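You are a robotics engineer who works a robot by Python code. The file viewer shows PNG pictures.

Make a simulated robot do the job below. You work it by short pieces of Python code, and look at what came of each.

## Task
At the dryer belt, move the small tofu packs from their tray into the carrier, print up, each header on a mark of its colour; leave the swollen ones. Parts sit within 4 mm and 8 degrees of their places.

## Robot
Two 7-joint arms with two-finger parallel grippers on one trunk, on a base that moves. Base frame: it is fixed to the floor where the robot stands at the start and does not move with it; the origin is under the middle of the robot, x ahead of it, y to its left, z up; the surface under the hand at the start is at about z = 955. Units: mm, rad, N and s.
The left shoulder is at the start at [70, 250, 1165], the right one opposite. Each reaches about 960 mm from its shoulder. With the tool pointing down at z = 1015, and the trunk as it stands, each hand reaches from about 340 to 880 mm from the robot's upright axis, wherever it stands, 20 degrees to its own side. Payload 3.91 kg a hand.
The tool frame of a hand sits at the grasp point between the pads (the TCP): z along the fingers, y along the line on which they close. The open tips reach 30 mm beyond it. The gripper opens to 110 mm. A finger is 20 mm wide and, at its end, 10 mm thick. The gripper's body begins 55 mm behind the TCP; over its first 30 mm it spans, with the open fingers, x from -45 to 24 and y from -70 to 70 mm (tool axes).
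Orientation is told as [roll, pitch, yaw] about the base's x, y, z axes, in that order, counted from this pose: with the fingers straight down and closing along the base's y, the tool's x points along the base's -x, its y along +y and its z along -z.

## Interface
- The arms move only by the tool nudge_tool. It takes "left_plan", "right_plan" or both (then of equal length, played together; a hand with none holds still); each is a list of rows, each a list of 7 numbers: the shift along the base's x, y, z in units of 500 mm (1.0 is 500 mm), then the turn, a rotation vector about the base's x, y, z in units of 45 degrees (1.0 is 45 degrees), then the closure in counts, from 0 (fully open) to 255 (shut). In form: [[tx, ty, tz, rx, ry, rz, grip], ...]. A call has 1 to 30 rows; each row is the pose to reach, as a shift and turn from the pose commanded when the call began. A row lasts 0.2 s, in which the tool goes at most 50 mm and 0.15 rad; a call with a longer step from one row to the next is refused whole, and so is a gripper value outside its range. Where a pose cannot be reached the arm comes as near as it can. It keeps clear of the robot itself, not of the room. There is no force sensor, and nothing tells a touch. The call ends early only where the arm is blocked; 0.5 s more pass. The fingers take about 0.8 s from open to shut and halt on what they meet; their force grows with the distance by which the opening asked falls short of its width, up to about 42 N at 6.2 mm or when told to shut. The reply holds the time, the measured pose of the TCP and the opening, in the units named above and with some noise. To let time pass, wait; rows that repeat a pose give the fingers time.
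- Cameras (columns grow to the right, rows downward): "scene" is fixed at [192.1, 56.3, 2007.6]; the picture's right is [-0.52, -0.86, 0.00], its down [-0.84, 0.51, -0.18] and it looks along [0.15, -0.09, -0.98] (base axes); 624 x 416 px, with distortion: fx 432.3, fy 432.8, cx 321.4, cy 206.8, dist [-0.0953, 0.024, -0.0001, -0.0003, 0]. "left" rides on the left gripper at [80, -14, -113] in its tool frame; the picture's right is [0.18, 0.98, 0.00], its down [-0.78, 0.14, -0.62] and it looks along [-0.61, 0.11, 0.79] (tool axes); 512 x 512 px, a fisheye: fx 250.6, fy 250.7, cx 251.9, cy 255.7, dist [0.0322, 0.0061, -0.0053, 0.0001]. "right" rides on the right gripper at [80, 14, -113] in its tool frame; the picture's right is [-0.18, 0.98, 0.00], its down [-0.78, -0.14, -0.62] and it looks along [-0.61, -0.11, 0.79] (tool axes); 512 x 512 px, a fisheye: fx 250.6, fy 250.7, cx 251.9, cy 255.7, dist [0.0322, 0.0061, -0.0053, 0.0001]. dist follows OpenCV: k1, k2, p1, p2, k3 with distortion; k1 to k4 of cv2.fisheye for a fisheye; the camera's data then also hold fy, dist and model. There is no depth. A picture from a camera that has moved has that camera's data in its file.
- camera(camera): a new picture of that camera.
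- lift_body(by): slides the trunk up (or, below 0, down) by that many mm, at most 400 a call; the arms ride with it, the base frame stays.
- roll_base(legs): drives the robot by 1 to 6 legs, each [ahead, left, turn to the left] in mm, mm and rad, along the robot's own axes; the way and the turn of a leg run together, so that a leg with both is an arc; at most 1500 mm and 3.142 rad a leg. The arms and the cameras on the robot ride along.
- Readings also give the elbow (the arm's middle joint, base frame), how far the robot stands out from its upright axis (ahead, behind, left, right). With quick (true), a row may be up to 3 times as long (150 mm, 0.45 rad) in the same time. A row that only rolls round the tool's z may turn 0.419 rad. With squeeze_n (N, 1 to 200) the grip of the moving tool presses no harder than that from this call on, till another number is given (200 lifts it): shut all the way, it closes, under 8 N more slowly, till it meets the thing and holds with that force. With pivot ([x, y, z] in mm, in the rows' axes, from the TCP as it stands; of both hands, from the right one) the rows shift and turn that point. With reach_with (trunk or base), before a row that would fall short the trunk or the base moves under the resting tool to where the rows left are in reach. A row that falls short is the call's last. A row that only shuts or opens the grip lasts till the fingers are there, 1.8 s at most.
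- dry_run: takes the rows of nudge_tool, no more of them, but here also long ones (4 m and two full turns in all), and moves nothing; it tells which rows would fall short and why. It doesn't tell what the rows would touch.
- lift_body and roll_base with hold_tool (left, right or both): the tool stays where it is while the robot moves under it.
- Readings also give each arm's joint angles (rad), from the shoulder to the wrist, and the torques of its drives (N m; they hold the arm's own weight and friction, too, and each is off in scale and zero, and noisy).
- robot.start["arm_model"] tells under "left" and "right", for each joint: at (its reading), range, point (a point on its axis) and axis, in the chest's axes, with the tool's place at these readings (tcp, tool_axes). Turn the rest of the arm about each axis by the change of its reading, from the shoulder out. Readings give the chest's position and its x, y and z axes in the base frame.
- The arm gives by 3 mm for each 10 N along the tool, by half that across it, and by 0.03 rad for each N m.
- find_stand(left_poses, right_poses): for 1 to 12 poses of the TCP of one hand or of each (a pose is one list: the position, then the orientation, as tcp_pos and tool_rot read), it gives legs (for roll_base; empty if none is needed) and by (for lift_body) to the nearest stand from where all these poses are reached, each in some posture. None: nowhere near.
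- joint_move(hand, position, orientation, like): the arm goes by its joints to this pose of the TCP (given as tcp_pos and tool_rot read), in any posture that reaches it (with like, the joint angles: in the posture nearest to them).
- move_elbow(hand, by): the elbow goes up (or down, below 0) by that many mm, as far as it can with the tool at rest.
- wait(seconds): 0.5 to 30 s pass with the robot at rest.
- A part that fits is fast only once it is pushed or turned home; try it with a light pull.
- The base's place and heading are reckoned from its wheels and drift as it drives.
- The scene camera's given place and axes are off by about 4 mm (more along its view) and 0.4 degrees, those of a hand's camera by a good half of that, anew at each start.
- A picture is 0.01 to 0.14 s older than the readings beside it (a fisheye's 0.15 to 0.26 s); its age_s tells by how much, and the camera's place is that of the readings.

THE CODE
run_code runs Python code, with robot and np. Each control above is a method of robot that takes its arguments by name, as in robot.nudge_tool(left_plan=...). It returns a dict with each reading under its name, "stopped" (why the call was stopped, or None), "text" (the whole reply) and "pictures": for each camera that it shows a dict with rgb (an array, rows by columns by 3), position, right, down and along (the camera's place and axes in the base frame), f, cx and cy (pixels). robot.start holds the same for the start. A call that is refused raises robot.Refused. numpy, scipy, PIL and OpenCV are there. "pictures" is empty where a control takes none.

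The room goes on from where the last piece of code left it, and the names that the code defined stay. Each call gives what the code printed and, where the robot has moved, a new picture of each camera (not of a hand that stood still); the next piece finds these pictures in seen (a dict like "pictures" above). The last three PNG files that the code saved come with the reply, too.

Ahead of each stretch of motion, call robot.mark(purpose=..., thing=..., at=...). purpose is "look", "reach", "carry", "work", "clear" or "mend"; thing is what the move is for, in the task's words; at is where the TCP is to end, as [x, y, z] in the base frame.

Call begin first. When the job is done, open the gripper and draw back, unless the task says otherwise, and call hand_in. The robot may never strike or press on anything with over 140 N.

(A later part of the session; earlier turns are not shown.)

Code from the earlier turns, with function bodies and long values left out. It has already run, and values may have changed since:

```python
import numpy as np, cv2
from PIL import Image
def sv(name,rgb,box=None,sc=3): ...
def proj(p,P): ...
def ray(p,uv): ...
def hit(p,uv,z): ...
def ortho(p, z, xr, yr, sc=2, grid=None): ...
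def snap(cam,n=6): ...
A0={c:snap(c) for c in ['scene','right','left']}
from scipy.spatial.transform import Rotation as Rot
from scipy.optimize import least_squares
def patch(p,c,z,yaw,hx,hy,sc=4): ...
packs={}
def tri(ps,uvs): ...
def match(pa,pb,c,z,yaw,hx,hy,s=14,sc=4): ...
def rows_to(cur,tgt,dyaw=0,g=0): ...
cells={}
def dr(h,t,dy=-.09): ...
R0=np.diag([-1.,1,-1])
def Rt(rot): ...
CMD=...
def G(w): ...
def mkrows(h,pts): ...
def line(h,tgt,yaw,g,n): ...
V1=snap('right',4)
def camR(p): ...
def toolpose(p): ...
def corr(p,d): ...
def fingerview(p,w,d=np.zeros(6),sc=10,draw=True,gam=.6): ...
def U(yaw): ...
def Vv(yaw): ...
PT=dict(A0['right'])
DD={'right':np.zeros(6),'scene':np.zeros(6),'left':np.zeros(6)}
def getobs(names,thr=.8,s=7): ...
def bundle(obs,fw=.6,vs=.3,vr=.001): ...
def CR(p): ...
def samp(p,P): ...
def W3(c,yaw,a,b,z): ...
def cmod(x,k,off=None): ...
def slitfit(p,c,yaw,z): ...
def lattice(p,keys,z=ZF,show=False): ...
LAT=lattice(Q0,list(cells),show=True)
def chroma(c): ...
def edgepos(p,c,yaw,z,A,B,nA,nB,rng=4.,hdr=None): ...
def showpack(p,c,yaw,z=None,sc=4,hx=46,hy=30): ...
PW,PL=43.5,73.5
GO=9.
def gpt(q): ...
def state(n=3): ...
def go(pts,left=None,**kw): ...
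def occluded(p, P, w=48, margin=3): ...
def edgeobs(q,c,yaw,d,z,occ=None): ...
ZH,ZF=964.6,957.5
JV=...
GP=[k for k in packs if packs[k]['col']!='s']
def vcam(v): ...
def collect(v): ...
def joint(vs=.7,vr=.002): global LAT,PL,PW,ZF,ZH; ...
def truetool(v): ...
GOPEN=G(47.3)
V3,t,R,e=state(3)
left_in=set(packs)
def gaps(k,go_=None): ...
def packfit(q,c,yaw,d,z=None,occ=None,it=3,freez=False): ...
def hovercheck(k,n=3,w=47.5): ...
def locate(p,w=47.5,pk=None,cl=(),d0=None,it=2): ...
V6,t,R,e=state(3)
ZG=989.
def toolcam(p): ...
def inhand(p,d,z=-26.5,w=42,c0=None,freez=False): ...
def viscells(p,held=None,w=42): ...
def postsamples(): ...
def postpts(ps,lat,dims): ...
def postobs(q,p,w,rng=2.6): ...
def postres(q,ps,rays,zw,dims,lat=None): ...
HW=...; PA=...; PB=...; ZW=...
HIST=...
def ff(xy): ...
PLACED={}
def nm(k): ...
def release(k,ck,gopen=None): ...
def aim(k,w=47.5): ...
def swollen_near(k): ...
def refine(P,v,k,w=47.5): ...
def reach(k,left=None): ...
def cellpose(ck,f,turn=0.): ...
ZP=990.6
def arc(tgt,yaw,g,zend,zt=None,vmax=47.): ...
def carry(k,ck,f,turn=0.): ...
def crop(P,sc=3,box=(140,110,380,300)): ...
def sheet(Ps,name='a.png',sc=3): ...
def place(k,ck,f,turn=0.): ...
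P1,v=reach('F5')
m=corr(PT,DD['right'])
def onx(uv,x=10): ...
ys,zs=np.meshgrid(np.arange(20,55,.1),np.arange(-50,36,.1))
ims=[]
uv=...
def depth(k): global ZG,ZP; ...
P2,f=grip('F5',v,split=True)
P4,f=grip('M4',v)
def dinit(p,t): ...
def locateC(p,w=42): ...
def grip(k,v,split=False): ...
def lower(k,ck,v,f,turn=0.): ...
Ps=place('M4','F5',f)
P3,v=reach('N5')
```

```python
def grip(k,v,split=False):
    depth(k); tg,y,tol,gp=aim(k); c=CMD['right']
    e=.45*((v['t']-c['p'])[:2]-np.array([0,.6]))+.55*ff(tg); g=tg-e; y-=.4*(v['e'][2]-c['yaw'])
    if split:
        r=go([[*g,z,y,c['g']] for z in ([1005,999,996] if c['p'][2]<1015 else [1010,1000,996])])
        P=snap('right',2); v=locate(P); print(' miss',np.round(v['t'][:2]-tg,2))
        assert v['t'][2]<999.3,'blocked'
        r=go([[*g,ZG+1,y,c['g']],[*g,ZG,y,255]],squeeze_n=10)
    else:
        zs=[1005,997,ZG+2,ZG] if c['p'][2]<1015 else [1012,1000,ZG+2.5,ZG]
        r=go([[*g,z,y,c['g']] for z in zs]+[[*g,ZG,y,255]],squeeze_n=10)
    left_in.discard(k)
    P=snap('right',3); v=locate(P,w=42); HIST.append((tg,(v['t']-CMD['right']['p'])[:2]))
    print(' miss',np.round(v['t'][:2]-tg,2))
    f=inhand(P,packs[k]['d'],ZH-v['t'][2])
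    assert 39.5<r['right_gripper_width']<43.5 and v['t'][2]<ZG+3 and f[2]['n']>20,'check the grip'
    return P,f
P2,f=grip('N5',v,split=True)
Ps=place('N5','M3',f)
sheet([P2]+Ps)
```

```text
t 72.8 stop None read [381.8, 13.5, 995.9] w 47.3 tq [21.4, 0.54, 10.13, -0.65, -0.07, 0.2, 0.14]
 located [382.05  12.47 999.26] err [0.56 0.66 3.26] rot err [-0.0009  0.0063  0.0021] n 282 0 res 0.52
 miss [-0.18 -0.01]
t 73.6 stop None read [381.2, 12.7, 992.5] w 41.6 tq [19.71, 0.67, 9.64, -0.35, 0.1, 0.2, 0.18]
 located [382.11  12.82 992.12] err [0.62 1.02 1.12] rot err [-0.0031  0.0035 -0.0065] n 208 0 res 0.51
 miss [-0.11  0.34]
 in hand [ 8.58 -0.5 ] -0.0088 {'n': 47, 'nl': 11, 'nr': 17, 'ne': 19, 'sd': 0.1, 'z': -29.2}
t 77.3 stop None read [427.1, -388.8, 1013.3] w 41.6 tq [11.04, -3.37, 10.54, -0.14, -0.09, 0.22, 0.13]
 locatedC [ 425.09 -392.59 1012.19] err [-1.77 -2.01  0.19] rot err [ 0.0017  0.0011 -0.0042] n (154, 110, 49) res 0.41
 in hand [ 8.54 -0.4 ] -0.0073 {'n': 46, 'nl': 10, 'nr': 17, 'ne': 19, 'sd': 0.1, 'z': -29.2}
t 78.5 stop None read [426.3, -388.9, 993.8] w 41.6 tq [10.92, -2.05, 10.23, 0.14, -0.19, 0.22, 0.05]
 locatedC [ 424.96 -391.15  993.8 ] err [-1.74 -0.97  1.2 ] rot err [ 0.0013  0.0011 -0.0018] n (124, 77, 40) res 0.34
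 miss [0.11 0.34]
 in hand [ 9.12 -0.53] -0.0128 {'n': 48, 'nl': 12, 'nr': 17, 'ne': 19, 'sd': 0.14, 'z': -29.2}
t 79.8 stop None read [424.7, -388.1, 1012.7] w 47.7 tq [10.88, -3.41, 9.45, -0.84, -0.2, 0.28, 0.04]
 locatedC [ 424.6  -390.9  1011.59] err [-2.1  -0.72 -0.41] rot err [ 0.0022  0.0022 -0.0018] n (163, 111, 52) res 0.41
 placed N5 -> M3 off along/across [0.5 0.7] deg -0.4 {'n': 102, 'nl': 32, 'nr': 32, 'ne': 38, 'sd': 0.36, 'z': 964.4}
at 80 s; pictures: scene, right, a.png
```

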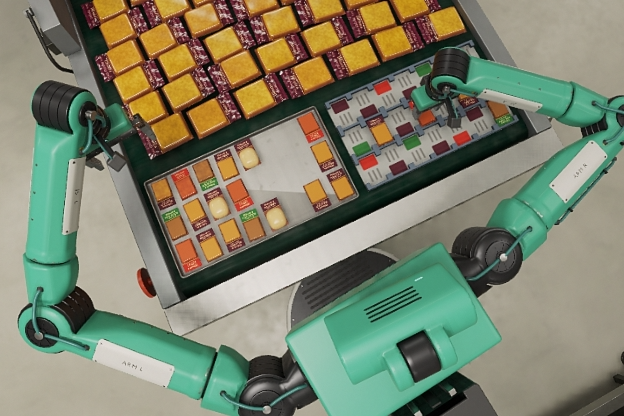

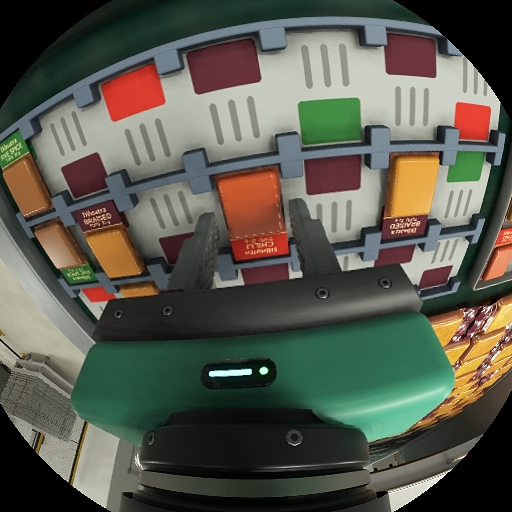

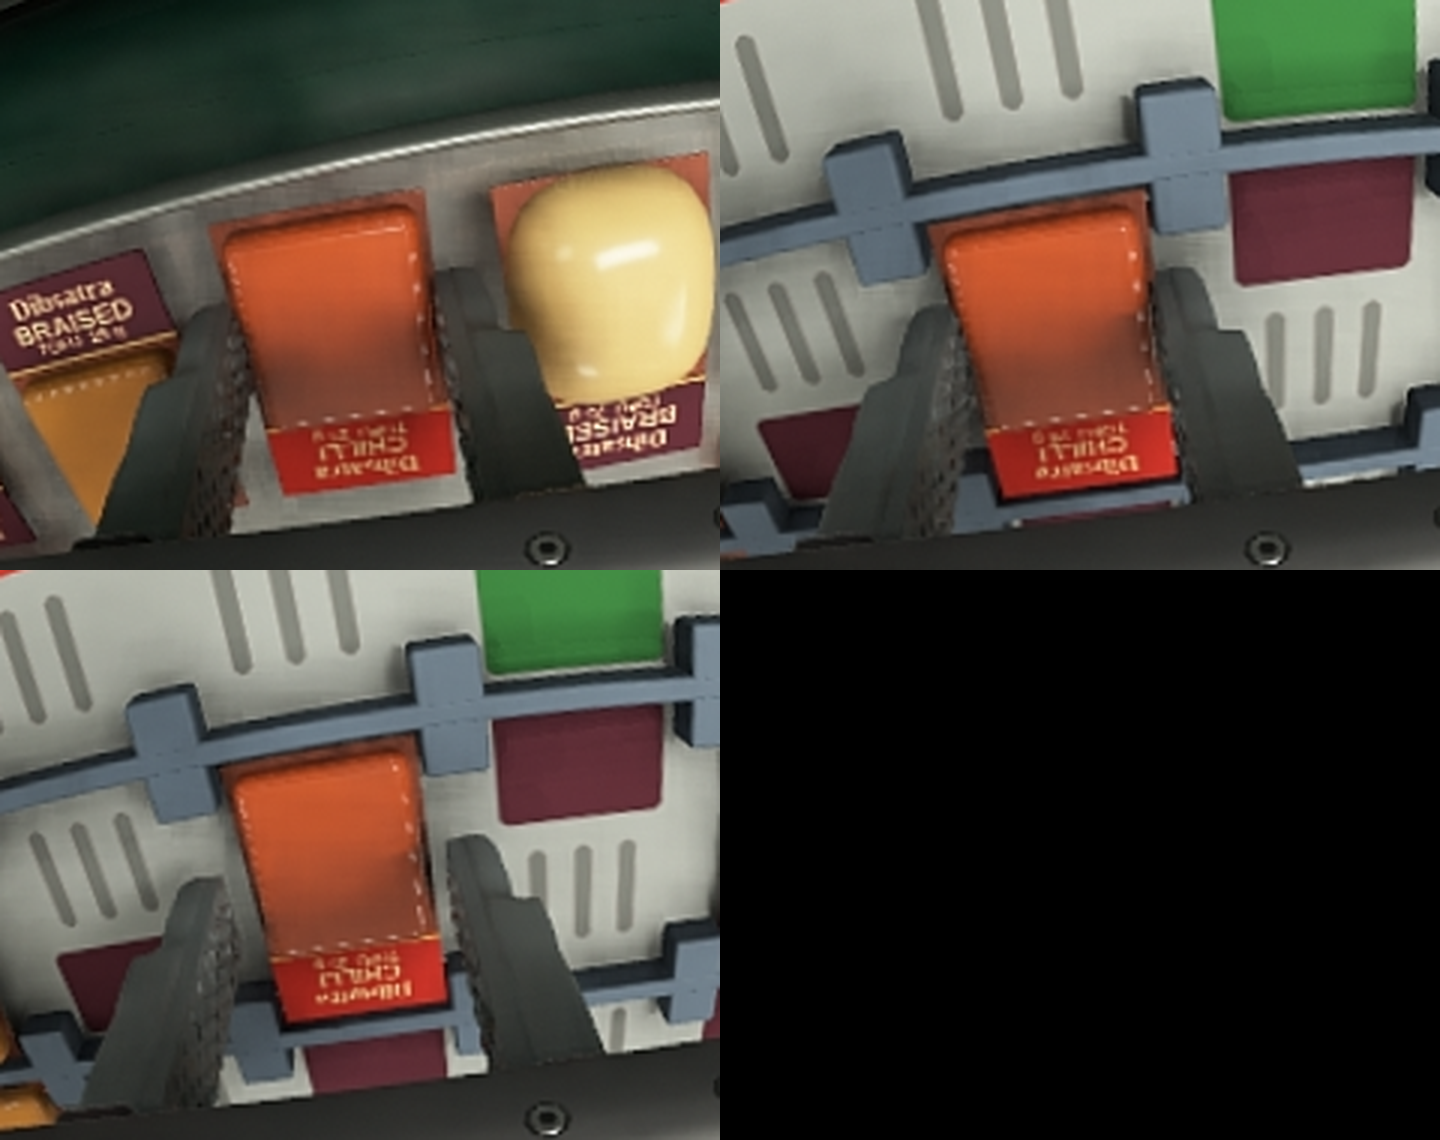

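```python
def grip(k,v,split=False):
    depth(k); tg,y,tol,gp=aim(k); c=CMD['right']
    e=.45*((v['t']-c['p'])[:2]-np.array([0,.6]))+.55*ff(tg); g=tg-e; y-=.4*(v['e'][2]-c['yaw'])
    if split:
        r=go([[*g,z,y,c['g']] for z in ([1005,999,995] if c['p'][2]<1015 else [1010,1000,995])])
        assert .5*(r['right_tcp_pos'][2]+toolpose(snap('right',1))[0][2])<998,'blocked'
        r=go([[*g,ZG+1,y,c['g']],[*g,ZG,y,255]],squeeze_n=10)
    else:
        zs=[1005,997,ZG+2,ZG] if c['p'][2]<1015 else [1012,1000,ZG+2.5,ZG]
        r=go([[*g,z,y,c['g']] for z in zs]+[[*g,ZG,y,255]],squeeze_n=10)
    left_in.discard(k)
    P=snap('right',3); v=locate(P,w=42)
    if len(v['ray'])>120: HIST.append((tg,(v['t']-CMD['right']['p'])[:2]))
    print(' miss',np.round(v['t'][:2]-tg,2))
    f=inhand(P,packs[k]['d'],ZH-.5*(v['t'][2]+ZG+.4))
    assert 39.5<r['right_gripper_width']<43.5 and r['right_tcp_pos'][2]<ZG+4 and f[2]['n']>20,'check the grip'
    f[0][1]=-.1+.4*(f[0][1]+.1)
    return P,f
depth('N6'); P1,v=reach('N6'); P2,f=grip('N6',v)
Ps=place('N6','N3',f)
sheet([P1,P2]+Ps)
```

```text
t 83.4 stop None read [394.0, -47.2, 1011.6] w 47.7 tq [20.54, 0.45, 9.78, -1.23, -0.12, 0.25, 0.11]
 located [ 394.17  -47.23 1011.84] err [ 0.4  -0.72 -0.16] rot err [0.005  0.0166 0.0003] n 177 0 res 0.43
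  seen N6 [0.01 0.32] 0.012 {'n': 69, 'nl': 18, 'nr': 32, 'ne': 19, 'sd': 0.13, 'z': 962.9}
 aim [394.2 -45.8] -0.079 tolerance 2.01 gaps [50.  21.2]
t 85.1 stop None read [393.1, -46.0, 990.5] w 41.3 tq [20.2, -0.76, 9.86, -1.2, -0.13, 0.23, 0.09]
 located [392.26 -44.74 990.05] err [-1.53  0.69  1.05] rot err [-0.0031  0.0022  0.0057] n 41 0 res 0.58
 miss [-1.93  1.04]
 in hand [-8.23 -0.05] 0.0045 {'n': 49, 'nl': 13, 'nr': 17, 'ne': 19, 'sd': 0.07, 'z': -26.8}
t 88.8 stop None read [359.5, -383.6, 1012.4] w 41.4 tq [7.75, -3.63, 8.9, -0.3, 0.0, 0.24, 0.11]
 locatedC [ 358.29 -385.61 1012.01] err [-2.34 -1.48  0.01] rot err [-0.0017  0.0005 -0.0002] n (73, 64, 28) res 0.44
 in hand [-8.08  0.05] 0.0117 {'n': 39, 'nl': 13, 'nr': 18, 'ne': 8, 'sd': 0.1, 'z': -26.8}
t 89.9 stop None read [360.7, -382.6, 991.0] w 41.4 tq [7.97, -2.68, 8.9, 0.29, -0.11, 0.19, 0.07]
 locatedC [ 358.98 -384.33  991.97] err [-2.   -0.24  1.37] rot err [-0.0032  0.0028 -0.0029] n (57, 47, 23) res 0.44
 miss [0.16 0.73]
 in hand [-7.88  0.02] 0.0087 {'n': 41, 'nl': 10, 'nr': 18, 'ne': 13, 'sd': 0.14, 'z': -26.8}
t 91.2 stop None read [362.5, -383.5, 1012.5] w 47.1 tq [8.37, -3.32, 9.17, -1.1, -0.07, 0.39, 0.08]
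 locatedC [ 360.4  -385.16 1011.09] err [-0.57 -1.08 -0.91] rot err [-0.0012  0.0008 -0.0033] n (80, 68, 31) res 0.36
 placed N6 -> N3 off along/across [1.  0.9] deg 0.8 {'n': 58, 'nl': 20, 'nr': 29, 'ne': 9, 'sd': 0.24, 'z': 964.4}
at 91 s; pictures: scene, right, a.png
```

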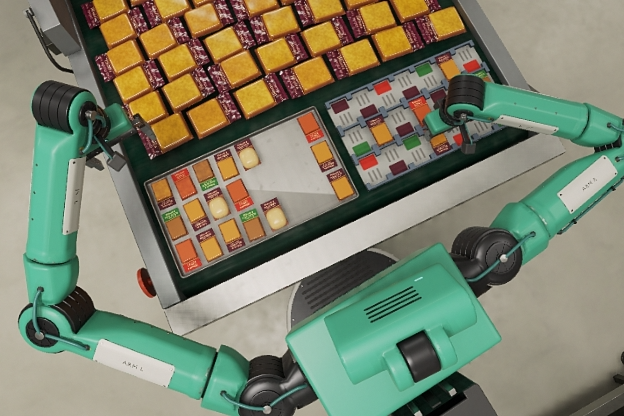

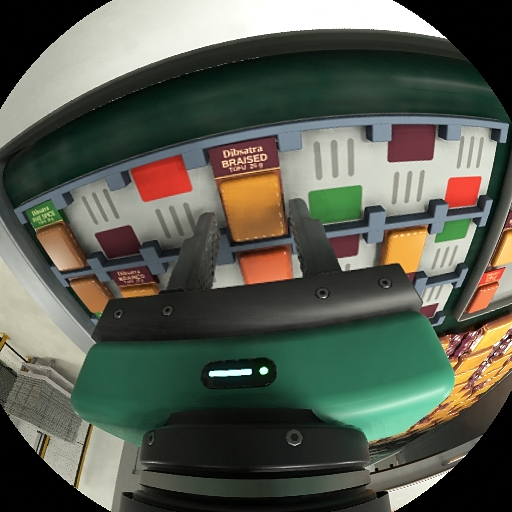

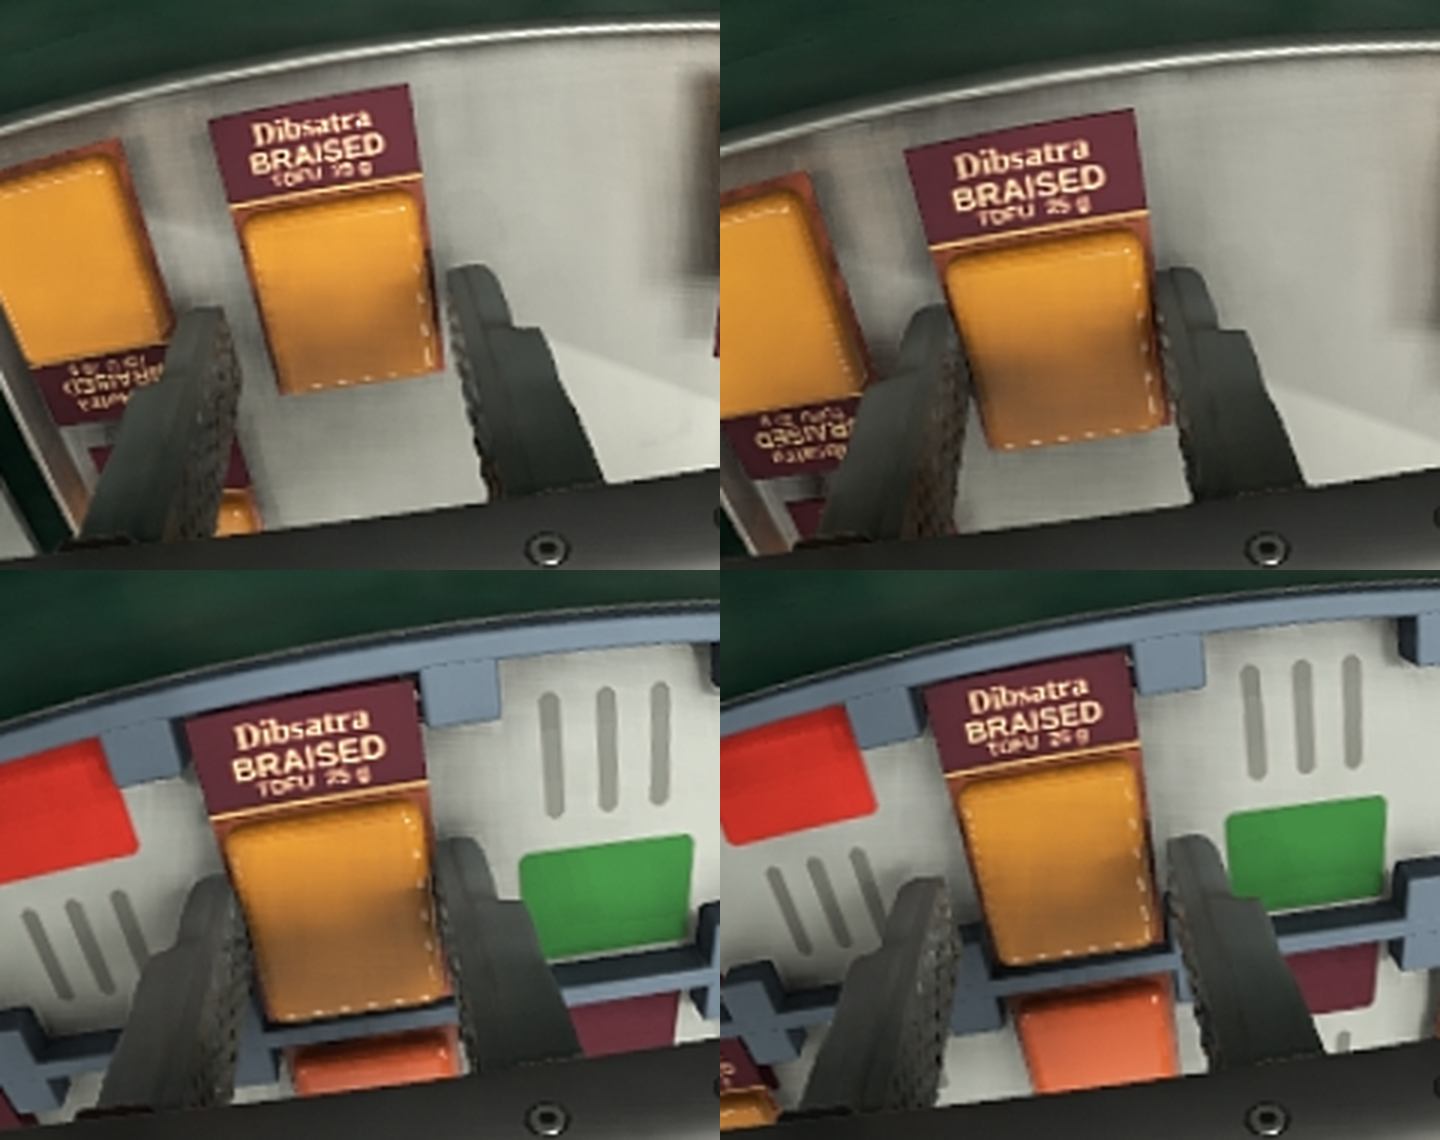

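```python
Q0=vcam(JV['r0']); QS=vcam(JV['sc']); print(Q0['position'])
ims=[]
for k in ['F7','M7','N7']:
    q=packs[k]; c=q.get('c0',q['c'])
    im=patch(Q0,c+Vv(-.102)*(-PW/2),968,-.102,40,22,10)[0].copy()
    for b in range(-20,21,5): cv2.line(im,(220+b*10,0),(220+b*10,25 if b else 50),(0,255,255),1)
    ims.append(im)
Image.fromarray(np.hstack(ims)).save('a.png')
QL=A0['left']; ims=[]
for k in ['F0','M0','N0']:
    q=packs[k]; h=q['c']+q['d']*26*U(q['yaw']); f=packfit(QL,q['c']+np.array([-2,3]),q['yaw'],q['d'],it=4); print(k,f,q['c'])
    im=patch(QL,f[0]+Vv(-.102)*(PW/2),967,-.102,40,22,10)[0].copy()
    for b in range(-20,21,5): cv2.line(im,(220+b*10,0),(220+b*10,25 if b else 50),(0,255,255),1)
    ims.append(im)
Image.fromarray(np.hstack(ims)).save('b.png')
```

```text
[ 399.8986582  -132.43183558 1388.63492262]
F0 (array([589.13097832, 284.48566889]), -0.138822981508156, {'n': 102, 'nl': 32, 'nr': 32, 'ne': 38, 'sd': 0.23, 'z': 962.9}) [588.57973906 282.02164107]
M0 (array([503.79304132, 294.24059421]), -0.08789286810450304, {'n': 102, 'nl': 32, 'nr': 32, 'ne': 38, 'sd': 0.16, 'z': 962.9}) [504.20726006 291.60638737]
N0 (array([419.23204403, 301.62418183]), -0.10098565654413408, {'n': 75, 'nl': 32, 'nr': 24, 'ne': 19, 'sd': 0.16, 'z': 962.9}) [421.19653845 299.12555489]
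at 91 s; pictures: a.png, b.png
```

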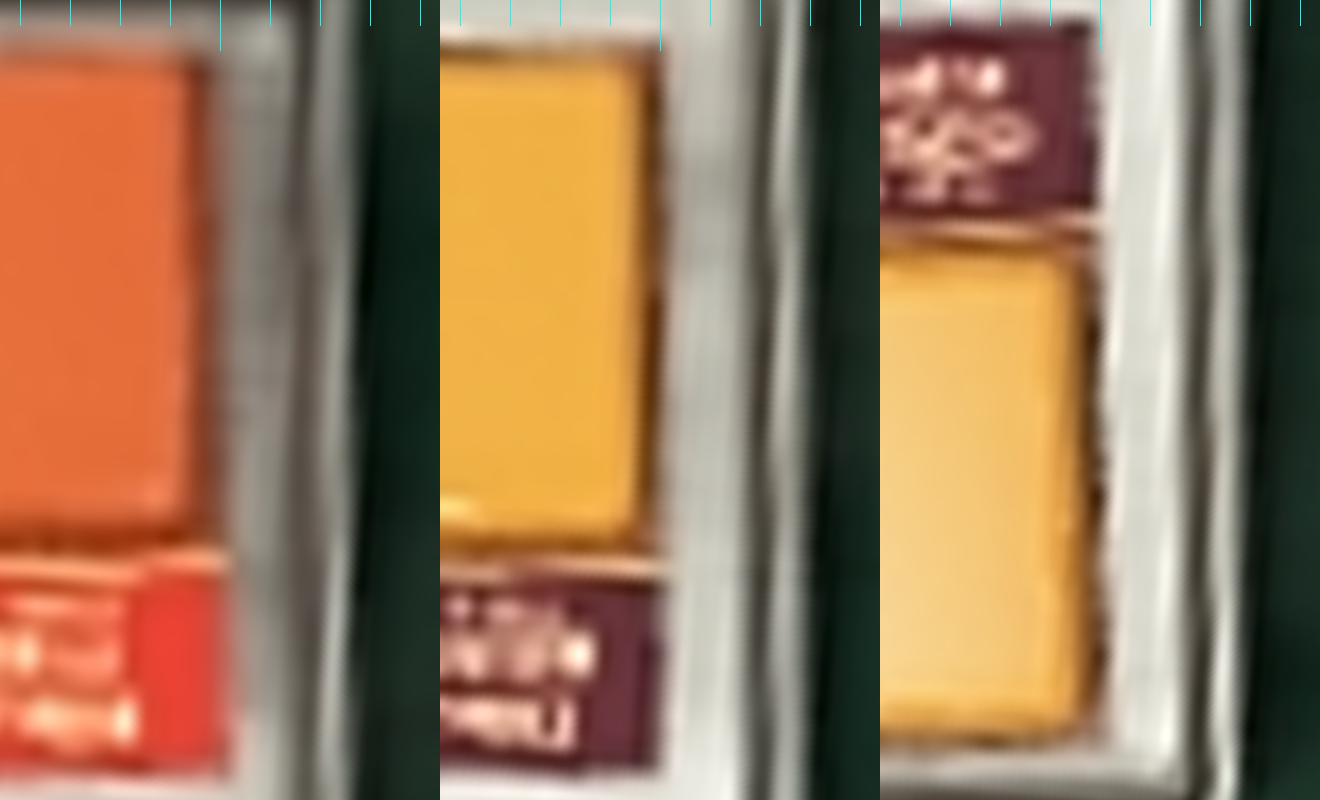

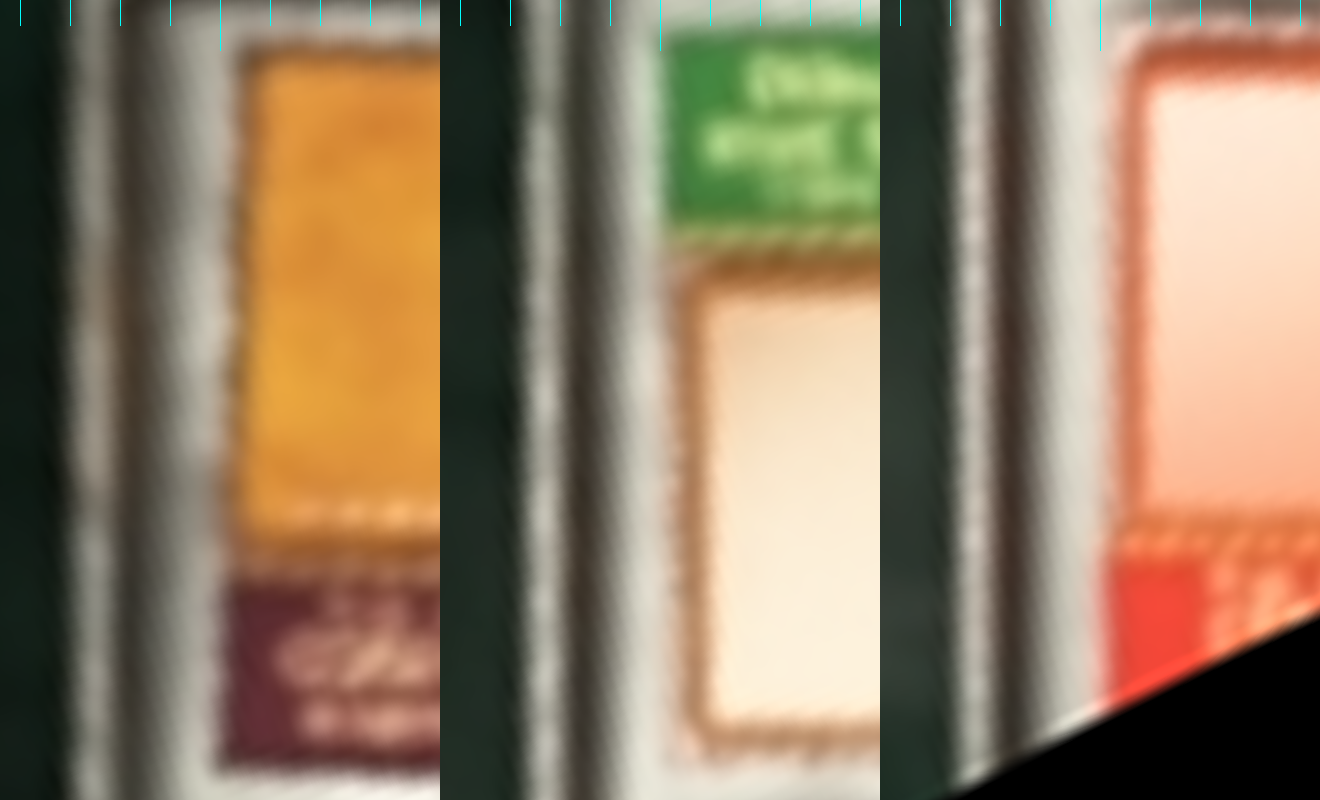

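```python
c_=CMD['right']; 
v3=locate(V3,w=41,pk=[k for k in GP if k!='N7'],cl=['N0','N1','N2']); R3=Rot.from_euler('xyz',v3['e']).as_matrix()@R0
print('tips in V3',v3['t']+R3@np.array([0,20.3,30]),v3['t']+R3@np.array([0,-33,30]))
# top height: the far edge of the body against the header's yellow line, seen at a slant
for ck in ['M3','M6','M1','F5']:
    pl=PLACED[ck]; q=cells[ck]
    print(ck,packfit(vcam(pl['v']),q['c'],q['yaw'],q['d'],z=ZH+1.5,occ=lambda X:occluded(pl['P'],X,47.5,1),freez=True)[2])
ims=[]
for Qx,k in ((vcam(JV['v5']),'N5'),(vcam(JV['v2']),'N5'),(vcam(JV['v1']),'N2'),(vcam(JV['v1']),'N1')):
    q=packs[k]; vv=Qx['position']-np.r_[q['c'],ZH]; print(k,'slope',vv[:2]@Vv(q['yaw'])/vv[2],vv[:2]@U(q['yaw'])/vv[2])
    ims.append(showpack(Qx,q['c'],q['yaw'],sc=6,hy=30))
Image.fromarray(np.hstack(ims)).save('a.png')
```

```text
located [ 369.66 -105.2  1001.32] err [  8.69 278.88 -10.68] rot err [-0.0396  0.0026  0.0288] n 123 3 res 0.44
tips in V3 [371.04034194 -86.1576046  970.53697581] [ 366.96998108 -139.25997253  972.64900866]
M3 {'n': 102, 'nl': 32, 'nr': 32, 'ne': 38, 'sd': 0.2, 'z': 962.8}
M6 {'n': 92, 'nl': 32, 'nr': 22, 'ne': 38, 'sd': 0.2, 'z': 963.0}
M1 {'n': 92, 'nl': 30, 'nr': 25, 'ne': 37, 'sd': 0.19, 'z': 961.5}
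F5 {'n': 95, 'nl': 30, 'nr': 29, 'ne': 36, 'sd': 0.26, 'z': 961.8}
N5 slope 0.0786158441736517 -0.025278796489781343
N5 slope -0.6323575215404822 -0.5115991585991195
N2 slope -1.1212365837083789 -0.34788303144111604
N1 slope -1.3370603988279508 -0.4031136649693848
at 91 s; pictures: a.png
```

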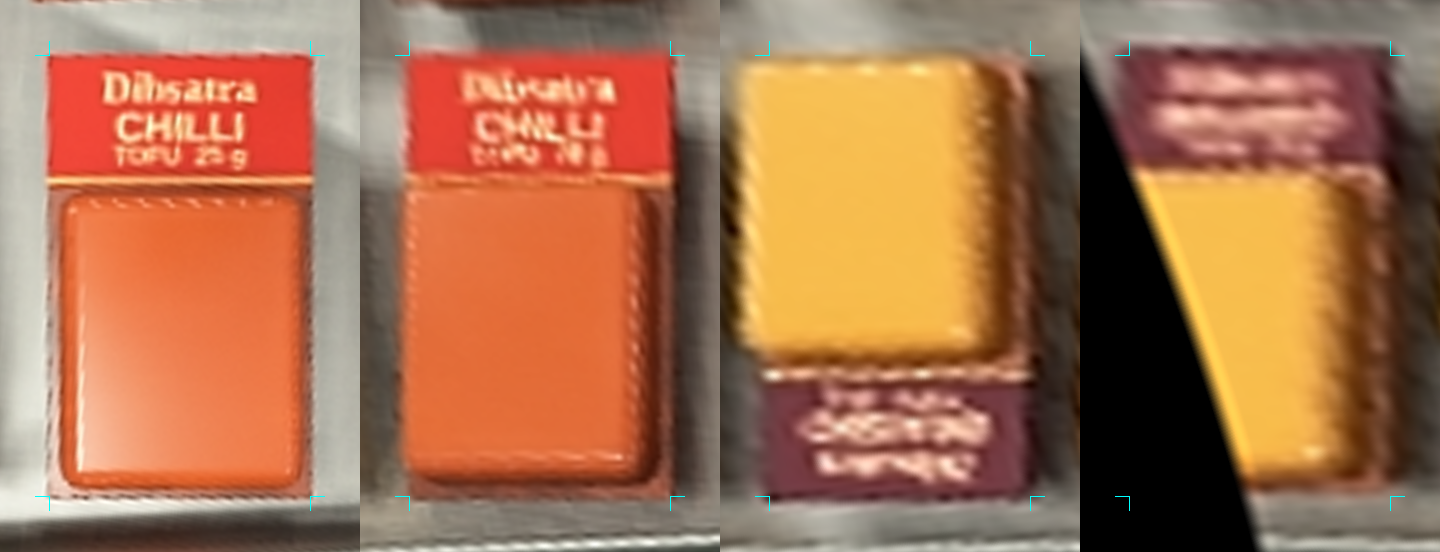

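```python
def depth(k):
    global ZG,ZP
    ZG=991. if swollen_near(k) else 989.; ZP=ZG+1.1
def slide(k,s,zp=997.7,left=None):
    # s>0: toward the left (for packs at the right wall); the finger on the wall's side presses
    q=packs[k]; y=q['yaw']; sg=np.sign(s); V=Vv(y); p=gpt(q)+V*sg*(28.75-4); p=p-ff(p)
    robot.mark(purpose='reach',thing=nm(k),at=[*map(float,p),zp])
    pts=arc(p,y,GOPEN,1008)[:-1]+[[*p,1002,y,GOPEN],[*p,zp,y,GOPEN]]
    r=go(pts,left=None if left is None else left(len(pts)))
    P0=snap('right',1)
    e=p+V*s
    robot.mark(purpose='work',thing=nm(k)+', slid off the tray wall',at=[*map(float,e),zp])
    r=go([[*(p+V*s*a),zp,y,GOPEN] for a in (.2,.55,.88,1.)]+[[*e,1003,y,GOPEN]])
    tg=gpt(q)+V*(s-sg*1.5); depth(k)
    robot.mark(purpose='reach',thing=nm(k),at=[*map(float,tg),ZG])
    h=tg-ff(tg)
    go([[*(e+.25*(h-e)),1010,y,GOPEN],[*(e+.8*(h-e)),1012,y,GOPEN],[*h,1011,y,GOPEN],[*h,1009,y,GOPEN]])
    P=snap('right',3); return P0,P
def findpack(P,k,cands,Q=None):
    Q=CR(P) if Q is None else Q; q=packs[k]; best=None
    for c,y in cands:
        f=packfit(Q,c,y,q['d'],occ=lambda X:occluded(P,X,47.5,1.5),it=4)
        sc=f[2]['n'] if f[2]['sd']<.45 else 0
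        if best is None or sc>best[0]: best=(sc,f)
    return best[1]
k='N7'; q=packs[k]; c_old=q['c'].copy()
P0,P1=slide(k,19)
f=findpack(P1,k,[(c_old+Vv(q['yaw'])*s,q['yaw']) for s in (0,4,8,12,16,19)]); print(f,'moved',f[0]-c_old)
sheet([P0,P1])
```

```text
t 93.9 stop None read [370.8, -81.8, 1003.4] w 47.5 tq [16.68, -1.94, 6.87, -1.1, -0.25, -0.37, 0.08]
t 95.9 stop None read [372.5, -64.9, 1002.3] w 47.0 tq [19.83, 0.01, 9.96, -0.95, -0.16, 0.2, 0.07]
t 97.0 stop None read [370.7, -90.9, 1009.8] w 47.0 tq [18.68, -1.3, 8.9, -1.48, -0.2, 0.34, 0.14]
(array([380.24108797, -90.44264203]), -0.08857191889524477, {'n': 77, 'nl': 18, 'nr': 24, 'ne': 35, 'sd': 0.18, 'z': 962.9}) moved [ 1.81878188 18.95921278]
at 97 s; pictures: scene, right, a.png
```

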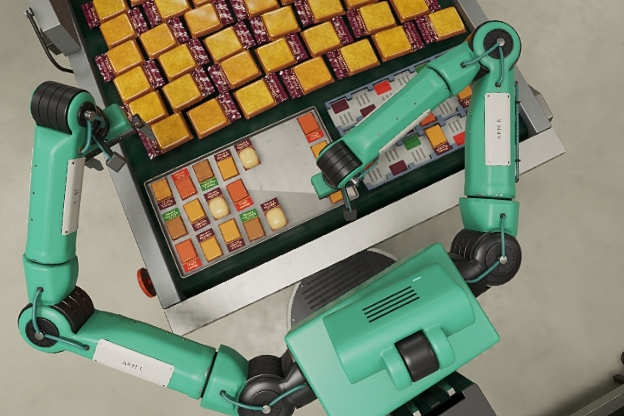

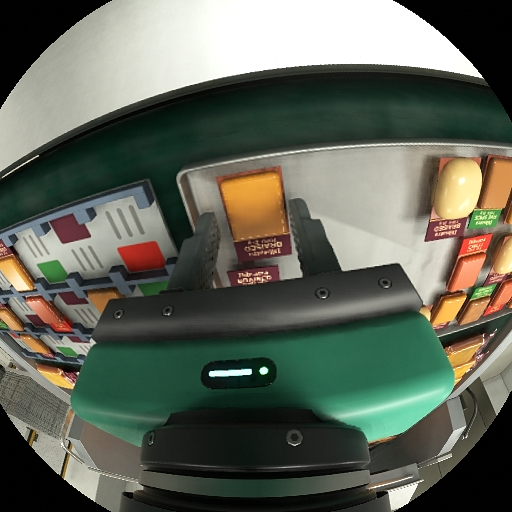

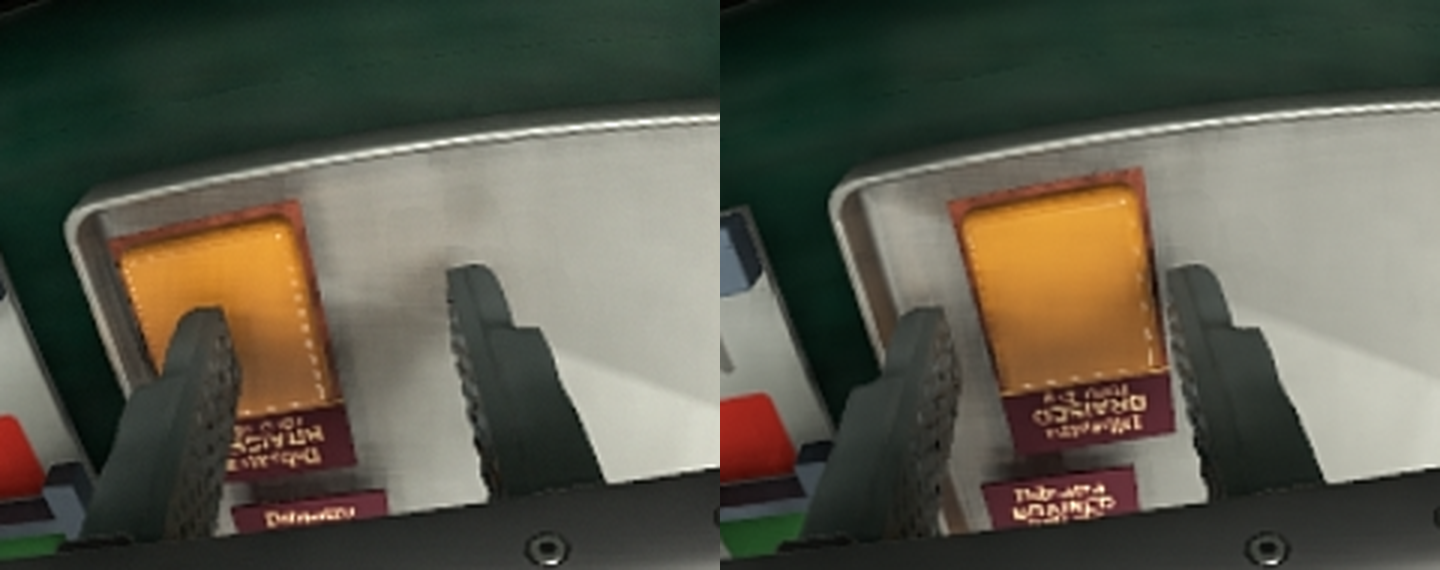

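```python
def gaps(k,go_=None):
    q=packs[k]; g=q['c']-q['d']*(GO if go_ is None else go_)*U(q['yaw']); out=[]
    for sg in(1,-1):
        n=k[0]+str(int(k[1])-sg)
        if n not in packs: out.append(q['wall']+abs((q['c']-q['c0'])@Vv(-.102))*np.sign((q['c']-q['c0'])@Vv(-.102)*-sg)); continue
        if n not in left_in: out.append(50.); continue
        o=packs[n]
        pts=[g+U(q['yaw'])*a+Vv(q['yaw'])*sg*PW/2 for a in(-10,10)]
        out.append(min(abs((p_-o['c'])@Vv(o['yaw']))-PW/2 for p_ in pts))
    return np.array(out)
for k_ in ['F7','M7','N7','F0','M0','N0']:
    packs[k_]['wall']=7.; packs[k_].setdefault('c0',packs[k_]['c'].copy())
def adopt(P,k,f):
    q=packs[k]; q['c']=f[0].copy(); q['yaw']=f[1]
    v=locate(P,pk=[k]); print(' aim',aim(k)); assert aim(k)[2]>1.5
    # express the pack in the frame that the commands use
    sh=CMD['right']['p'][:2]+ff(q['c'])-v['t'][:2]
    return v
v=adopt(P1,'N7',f)
P2,f=grip('N7',v)
Ps=place('N7','N5',f)
sheet([P2]+Ps)
```

```text
located [ 370.09  -90.94 1010.25] err [-0.79  0.61  1.25] rot err [-0.0014  0.0019 -0.0044] n 72 0 res 0.64
 aim (array([371.27636732, -89.64653662]), -0.08857191889524477, np.float64(2.0068058010915806), array([50.        , 19.88887587]))
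t 98.9 stop None read [372.3, -90.6, 989.5] w 41.4 tq [18.33, -0.62, 9.27, -0.77, -0.08, 0.2, 0.11]
 located [371.08 -90.81 989.59] err [-0.43 -0.93  0.59] rot err [0.0053 0.0004 0.0009] n 0 0 res 0.0
 miss [-0.2  -1.16]
 in hand [ 8.55 -0.06] 0.0052 {'n': 37, 'nl': 8, 'nr': 10, 'ne': 19, 'sd': 0.14, 'z': -26.6}
t 102.7 stop None read [332.8, -503.4, 1011.3] w 41.1 tq [3.04, -4.84, 9.33, -0.14, -0.11, 0.18, 0.19]
 locatedC [ 330.18 -507.06 1010.78] err [-1.37 -1.14 -1.22] rot err [-0.0008  0.0027  0.0018] n (52, 40, 20) res 0.53
 in hand [ 8.69 -0.38] -0.0048 {'n': 37, 'nl': 9, 'nr': 9, 'ne': 19, 'sd': 0.08, 'z': -26.6}
t 103.7 stop None read [330.9, -505.5, 991.2] w 41.1 tq [3.24, -2.96, 10.32, -0.24, -0.15, 0.28, 0.1]
 locatedC [ 329.85 -506.92  993.43] err [-1.14 -0.82  3.33] rot err [0.001  0.0027 0.0007] n (35, 31, 17) res 0.39
 miss [ 0.52 -0.1 ]
 in hand [ 8.99 -0.31] -0.0058 {'n': 36, 'nl': 8, 'nr': 9, 'ne': 19, 'sd': 0.07, 'z': -26.6}
Traceback (most recent call last):
  File "code42", line 22, in <module>
    Ps=place('N7','N5',f)
  File "code33", line 5, in place
    P2,v=lower(k,ck,v,f,turn); P3,v=release(k,ck); return [P2,P3]
         ~~~~~^^^^^^^^^^^^^^^
  File "code36", line 43, in lower
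    assert v['t'][2]<ZP+2.8 and np.abs(f2[0]-f[0]).max()<1.5,'not down'
           ^^^^^^^^^^^^^^^^^^^^^^^^^^^^^^^^^^^^^^^^^^^^^^^^^
AssertionError: not down
at 104 s; pictures: scene, right
```

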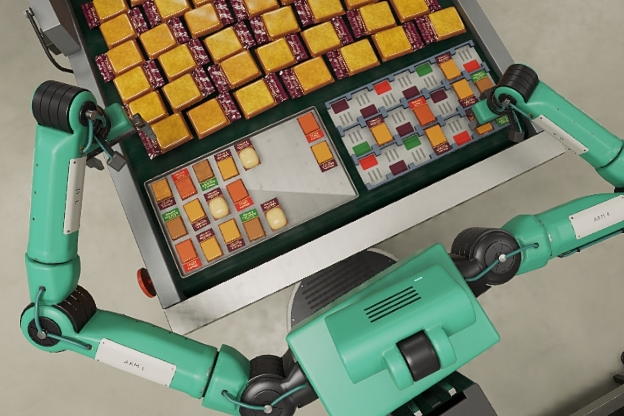

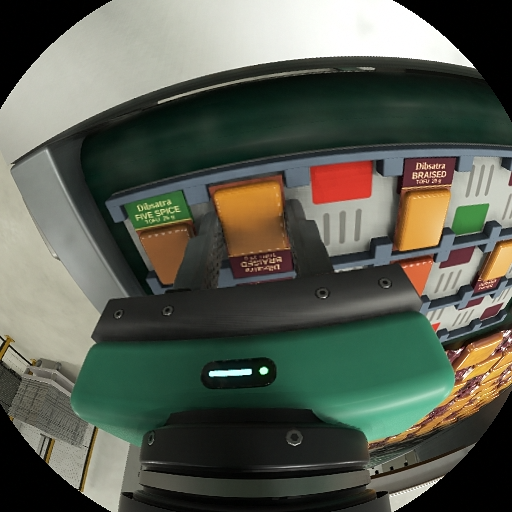

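```python
def lower(k,ck,v,f,turn=0.):
    tg,y=cellpose(ck,f,turn); c=CMD['right']
    e=(v['t']-c['p'])[:2]+np.array([0,.5])
    if turn==0: e=.65*e+.35*ff(tg)
    g=tg-e; y-=.5*((v['e'][2]-c['yaw']+np.pi)%(2*np.pi)-np.pi)
    r=go([[*g,z,y,255] for z in (1006,997,ZP+1.5,ZP)])
    P=snap('right',3); v=locateC(P)
    if turn==0: HIST.append((tg,(v['t']-CMD['right']['p'])[:2]))
    print(' miss',np.round(v['t'][:2]-tg,2)); f2=inhand(P,packs[k]['d'],f[2]['z'],c0=f[0])
    assert v['t'][2]<ZP+5.5 and r['right_tcp_pos'][2]<ZP+4 and np.abs(f2[0]-f[0]).max()<1.5,'not down'
    return P,v
def slide(k,s,zp=998.6,left=None):
    q=packs[k]; y=q['yaw']; sg=np.sign(s); V=Vv(y); p=gpt(q)+V*sg*(28.75-4); p=p-ff(p)
    robot.mark(purpose='reach',thing=nm(k),at=[*map(float,p),zp])
    pts=arc(p,y,GOPEN,1008)[:-1]+[[*p,1002,y,GOPEN],[*p,zp,y,GOPEN]]
    r=go(pts,left=None if left is None else left(len(pts)))
    P0=snap('right',1)
    e=p+V*s
    robot.mark(purpose='work',thing=nm(k)+', slid off the tray wall',at=[*map(float,e),zp])
    r=go([[*(p+V*s*a),zp,y,GOPEN] for a in (.25,.75,1.)]+[[*e,1004,y,GOPEN]])
    tg=gpt(q)+V*(s-sg*.3); depth(k)
    robot.mark(purpose='reach',thing=nm(k),at=[*map(float,tg),ZG])
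    h=tg-ff(tg)
    go([[*(e+.25*(h-e)),1010,y,GOPEN],[*(e+.8*(h-e)),1012,y,GOPEN],[*h,1011,y,GOPEN],[*h,1009,y,GOPEN]])
    P=snap('right',3); c_old=q['c'].copy()
    f=findpack(P,k,[(c_old+V*s*a,y) for a in (1,.7,.35,0)]); print(' slid',np.round(f[0]-c_old,1),round(f[1]-y,3),f[2])
    return P0,P,f
Pa,v=release('N7','N5')
P0,P1,f=slide('M7',13)
v=adopt(P1,'M7',f); P2,f=grip('M7',v)
sheet([Pa,P0,P1,P2])
```

```text
t 105.0 stop None read [330.5, -505.8, 1012.5] w 47.3 tq [3.55, -4.64, 9.62, -0.62, -0.08, 0.31, 0.07]
 locatedC [ 328.91 -506.21 1010.34] err [-2.08 -0.12 -1.66] rot err [0.0001 0.0035 0.    ] n (62, 52, 25) res 0.53
 placed N7 -> N5 off along/across [ 0.9 -0. ] deg -0.9 {'n': 77, 'nl': 29, 'nr': 27, 'ne': 21, 'sd': 0.45, 'z': 964.4}
t 108.3 stop None read [474.5, -85.2, 1002.7] w 47.2 tq [18.01, -1.2, 6.68, 0.72, 0.61, 0.26, 0.13]
t 110.1 stop None read [476.5, -74.1, 1003.9] w 47.3 tq [21.81, 0.14, 10.57, -1.19, -0.04, 0.15, 0.03]
t 111.3 stop None read [474.7, -100.2, 1008.3] w 47.3 tq [21.25, -0.58, 10.68, -1.4, -0.05, 0.33, 0.08]
 slid [ 1.9 12. ] 0.006 {'n': 83, 'nl': 32, 'nr': 32, 'ne': 19, 'sd': 0.16, 'z': 962.9}
 located [ 473.3  -101.1  1010.61] err [ 0.32 -0.59  1.61] rot err [-0.0016  0.0031 -0.0004] n 67 0 res 0.29
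 aim (array([ 473.69171951, -100.82462361]), -0.10317366732334918, np.float64(2.0068058010915806), array([50.        , 19.08818037]))
t 113.1 stop None read [473.3, -100.6, 989.1] w 41.6 tq [21.7, -0.6, 10.58, -0.51, -0.14, 0.29, 0.21]
 located [ 474.02 -101.34  989.09] err [ 0.57 -0.89  0.09] rot err [-0.0071 -0.0011  0.0006] n 19 0 res 0.09
 miss [ 0.33 -0.52]
 in hand [-10.33   0.07] 0.0033 {'n': 50, 'nl': 14, 'nr': 17, 'ne': 19, 'sd': 0.12, 'z': -26.3}
at 113 s; pictures: scene, right, a.png
```

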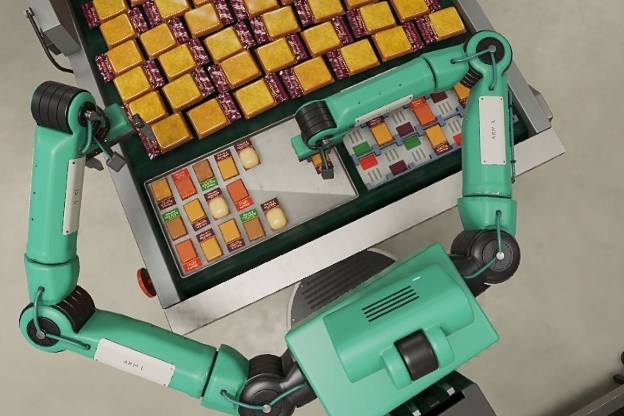

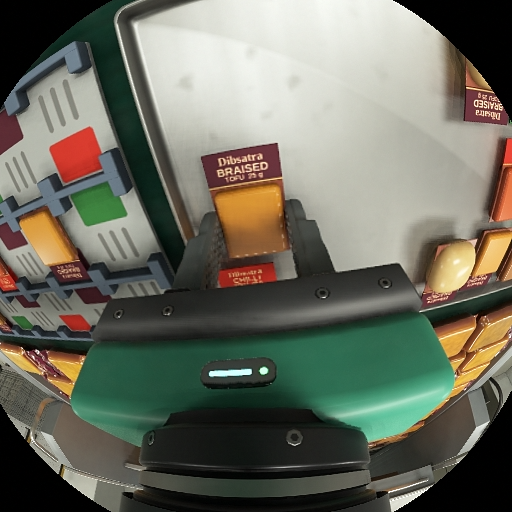

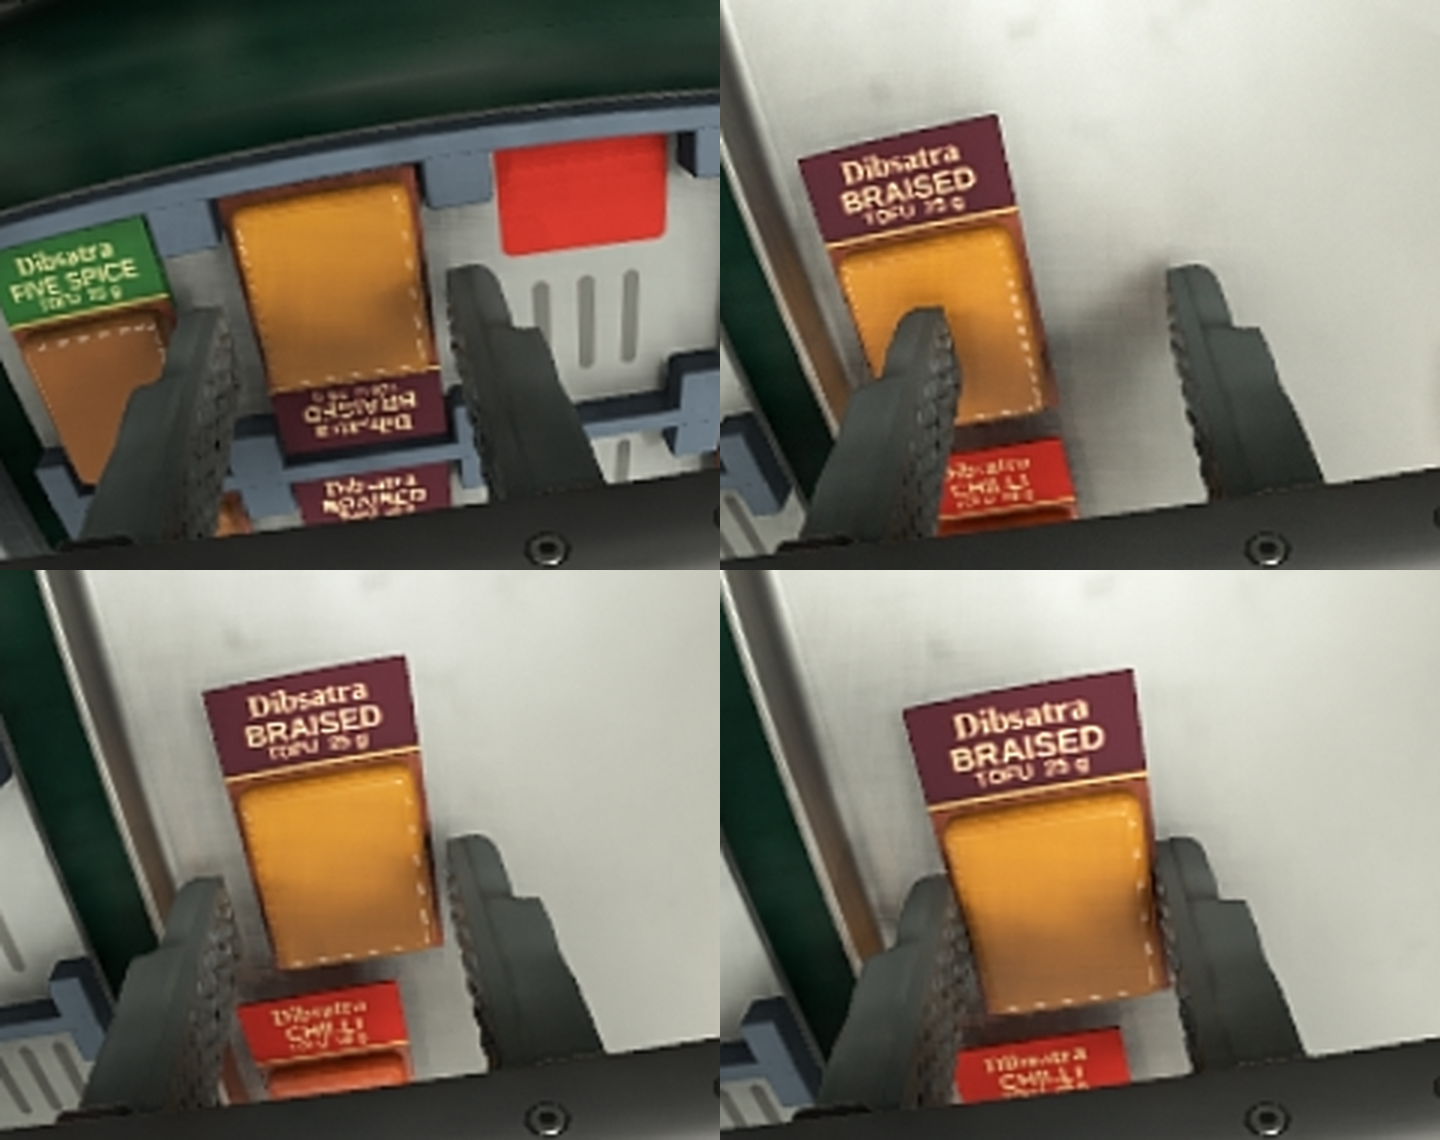

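```python
Ps=place('M7','F3',f)
P0,P1,f=slide('F7',13,zp=999.4)
v=adopt(P1,'F7',f); P2,f=grip('F7',v)
sheet([Ps[1],P0,P1,P2])
```

```text
t 116.4 stop None read [527.3, -401.2, 1013.3] w 41.2 tq [17.46, -2.0, 11.43, -0.3, -0.02, 0.4, 0.1]
 locatedC [ 527.26 -404.19 1011.83] err [-0.96 -2.73 -0.17] rot err [-0.0022 -0.0007  0.0047] n (139, 101, 51) res 0.42
 in hand [-9.88  0.22] 0.0085 {'n': 41, 'nl': 14, 'nr': 18, 'ne': 9, 'sd': 0.14, 'z': -26.3}
t 117.5 stop None read [527.2, -400.1, 991.3] w 41.2 tq [15.55, -0.94, 10.75, -0.55, 0.01, 0.31, 0.06]
 locatedC [ 525.96 -402.91  991.66] err [-1.65 -2.25  1.56] rot err [-0.0031  0.0007  0.0054] n (108, 75, 37) res 0.39
 miss [-0.37 -0.45]
 in hand [-9.86  0.26] 0.0122 {'n': 42, 'nl': 14, 'nr': 15, 'ne': 13, 'sd': 0.13, 'z': -26.3}
t 118.8 stop None read [527.5, -397.7, 1012.4] w 47.3 tq [16.85, -1.89, 11.41, -0.58, 0.03, 0.33, 0.17]
 locatedC [ 525.77 -400.54 1011.11] err [-1.84  0.12 -0.89] rot err [-0.0015 -0.0004 -0.0028] n (154, 109, 56) res 0.4
 placed M7 -> F3 off along/across [0.7 0.1] deg 0.2 {'n': 69, 'nl': 28, 'nr': 28, 'ne': 13, 'sd': 0.21, 'z': 964.4}
t 121.4 stop None read [556.8, -95.0, 1003.2] w 47.3 tq [22.05, 0.12, 9.89, -0.96, -0.14, 0.17, -0.05]
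t 123.2 stop None read [557.0, -84.0, 1006.1] w 47.3 tq [24.56, -0.24, 11.52, -0.71, -0.04, 0.31, 0.0]
t 124.5 stop None read [557.0, -108.1, 1009.2] w 47.3 tq [23.66, -0.25, 10.67, -1.13, -0.15, 0.14, 0.02]
 slid [ 1.8 15.5] 0.009 {'n': 68, 'nl': 17, 'nr': 32, 'ne': 19, 'sd': 0.17, 'z': 962.9}
 located [ 556.29 -108.53 1009.05] err [0.82 1.66 0.05] rot err [-0.001  -0.0008 -0.004 ] n 67 0 res 0.43
 aim (array([ 556.25415081, -107.10675285]), -0.07411205863989276, np.float64(2.0068058010915806), array([50.        , 22.63433003]))
t 126.1 stop None read [557.5, -106.6, 989.9] w 41.4 tq [23.43, 0.29, 11.54, -0.96, -0.13, 0.16, 0.11]
 located [ 556.7  -107.39  989.37] err [0.82 0.27 0.37] rot err [ 0.0051  0.0007 -0.0001] n 0 0 res 0.0
 miss [ 0.45 -0.28]
 in hand [-9.31 -0.05] 0.0057 {'n': 51, 'nl': 14, 'nr': 18, 'ne': 19, 'sd': 0.18, 'z': -26.5}
at 126 s; pictures: scene, right, a.png
```

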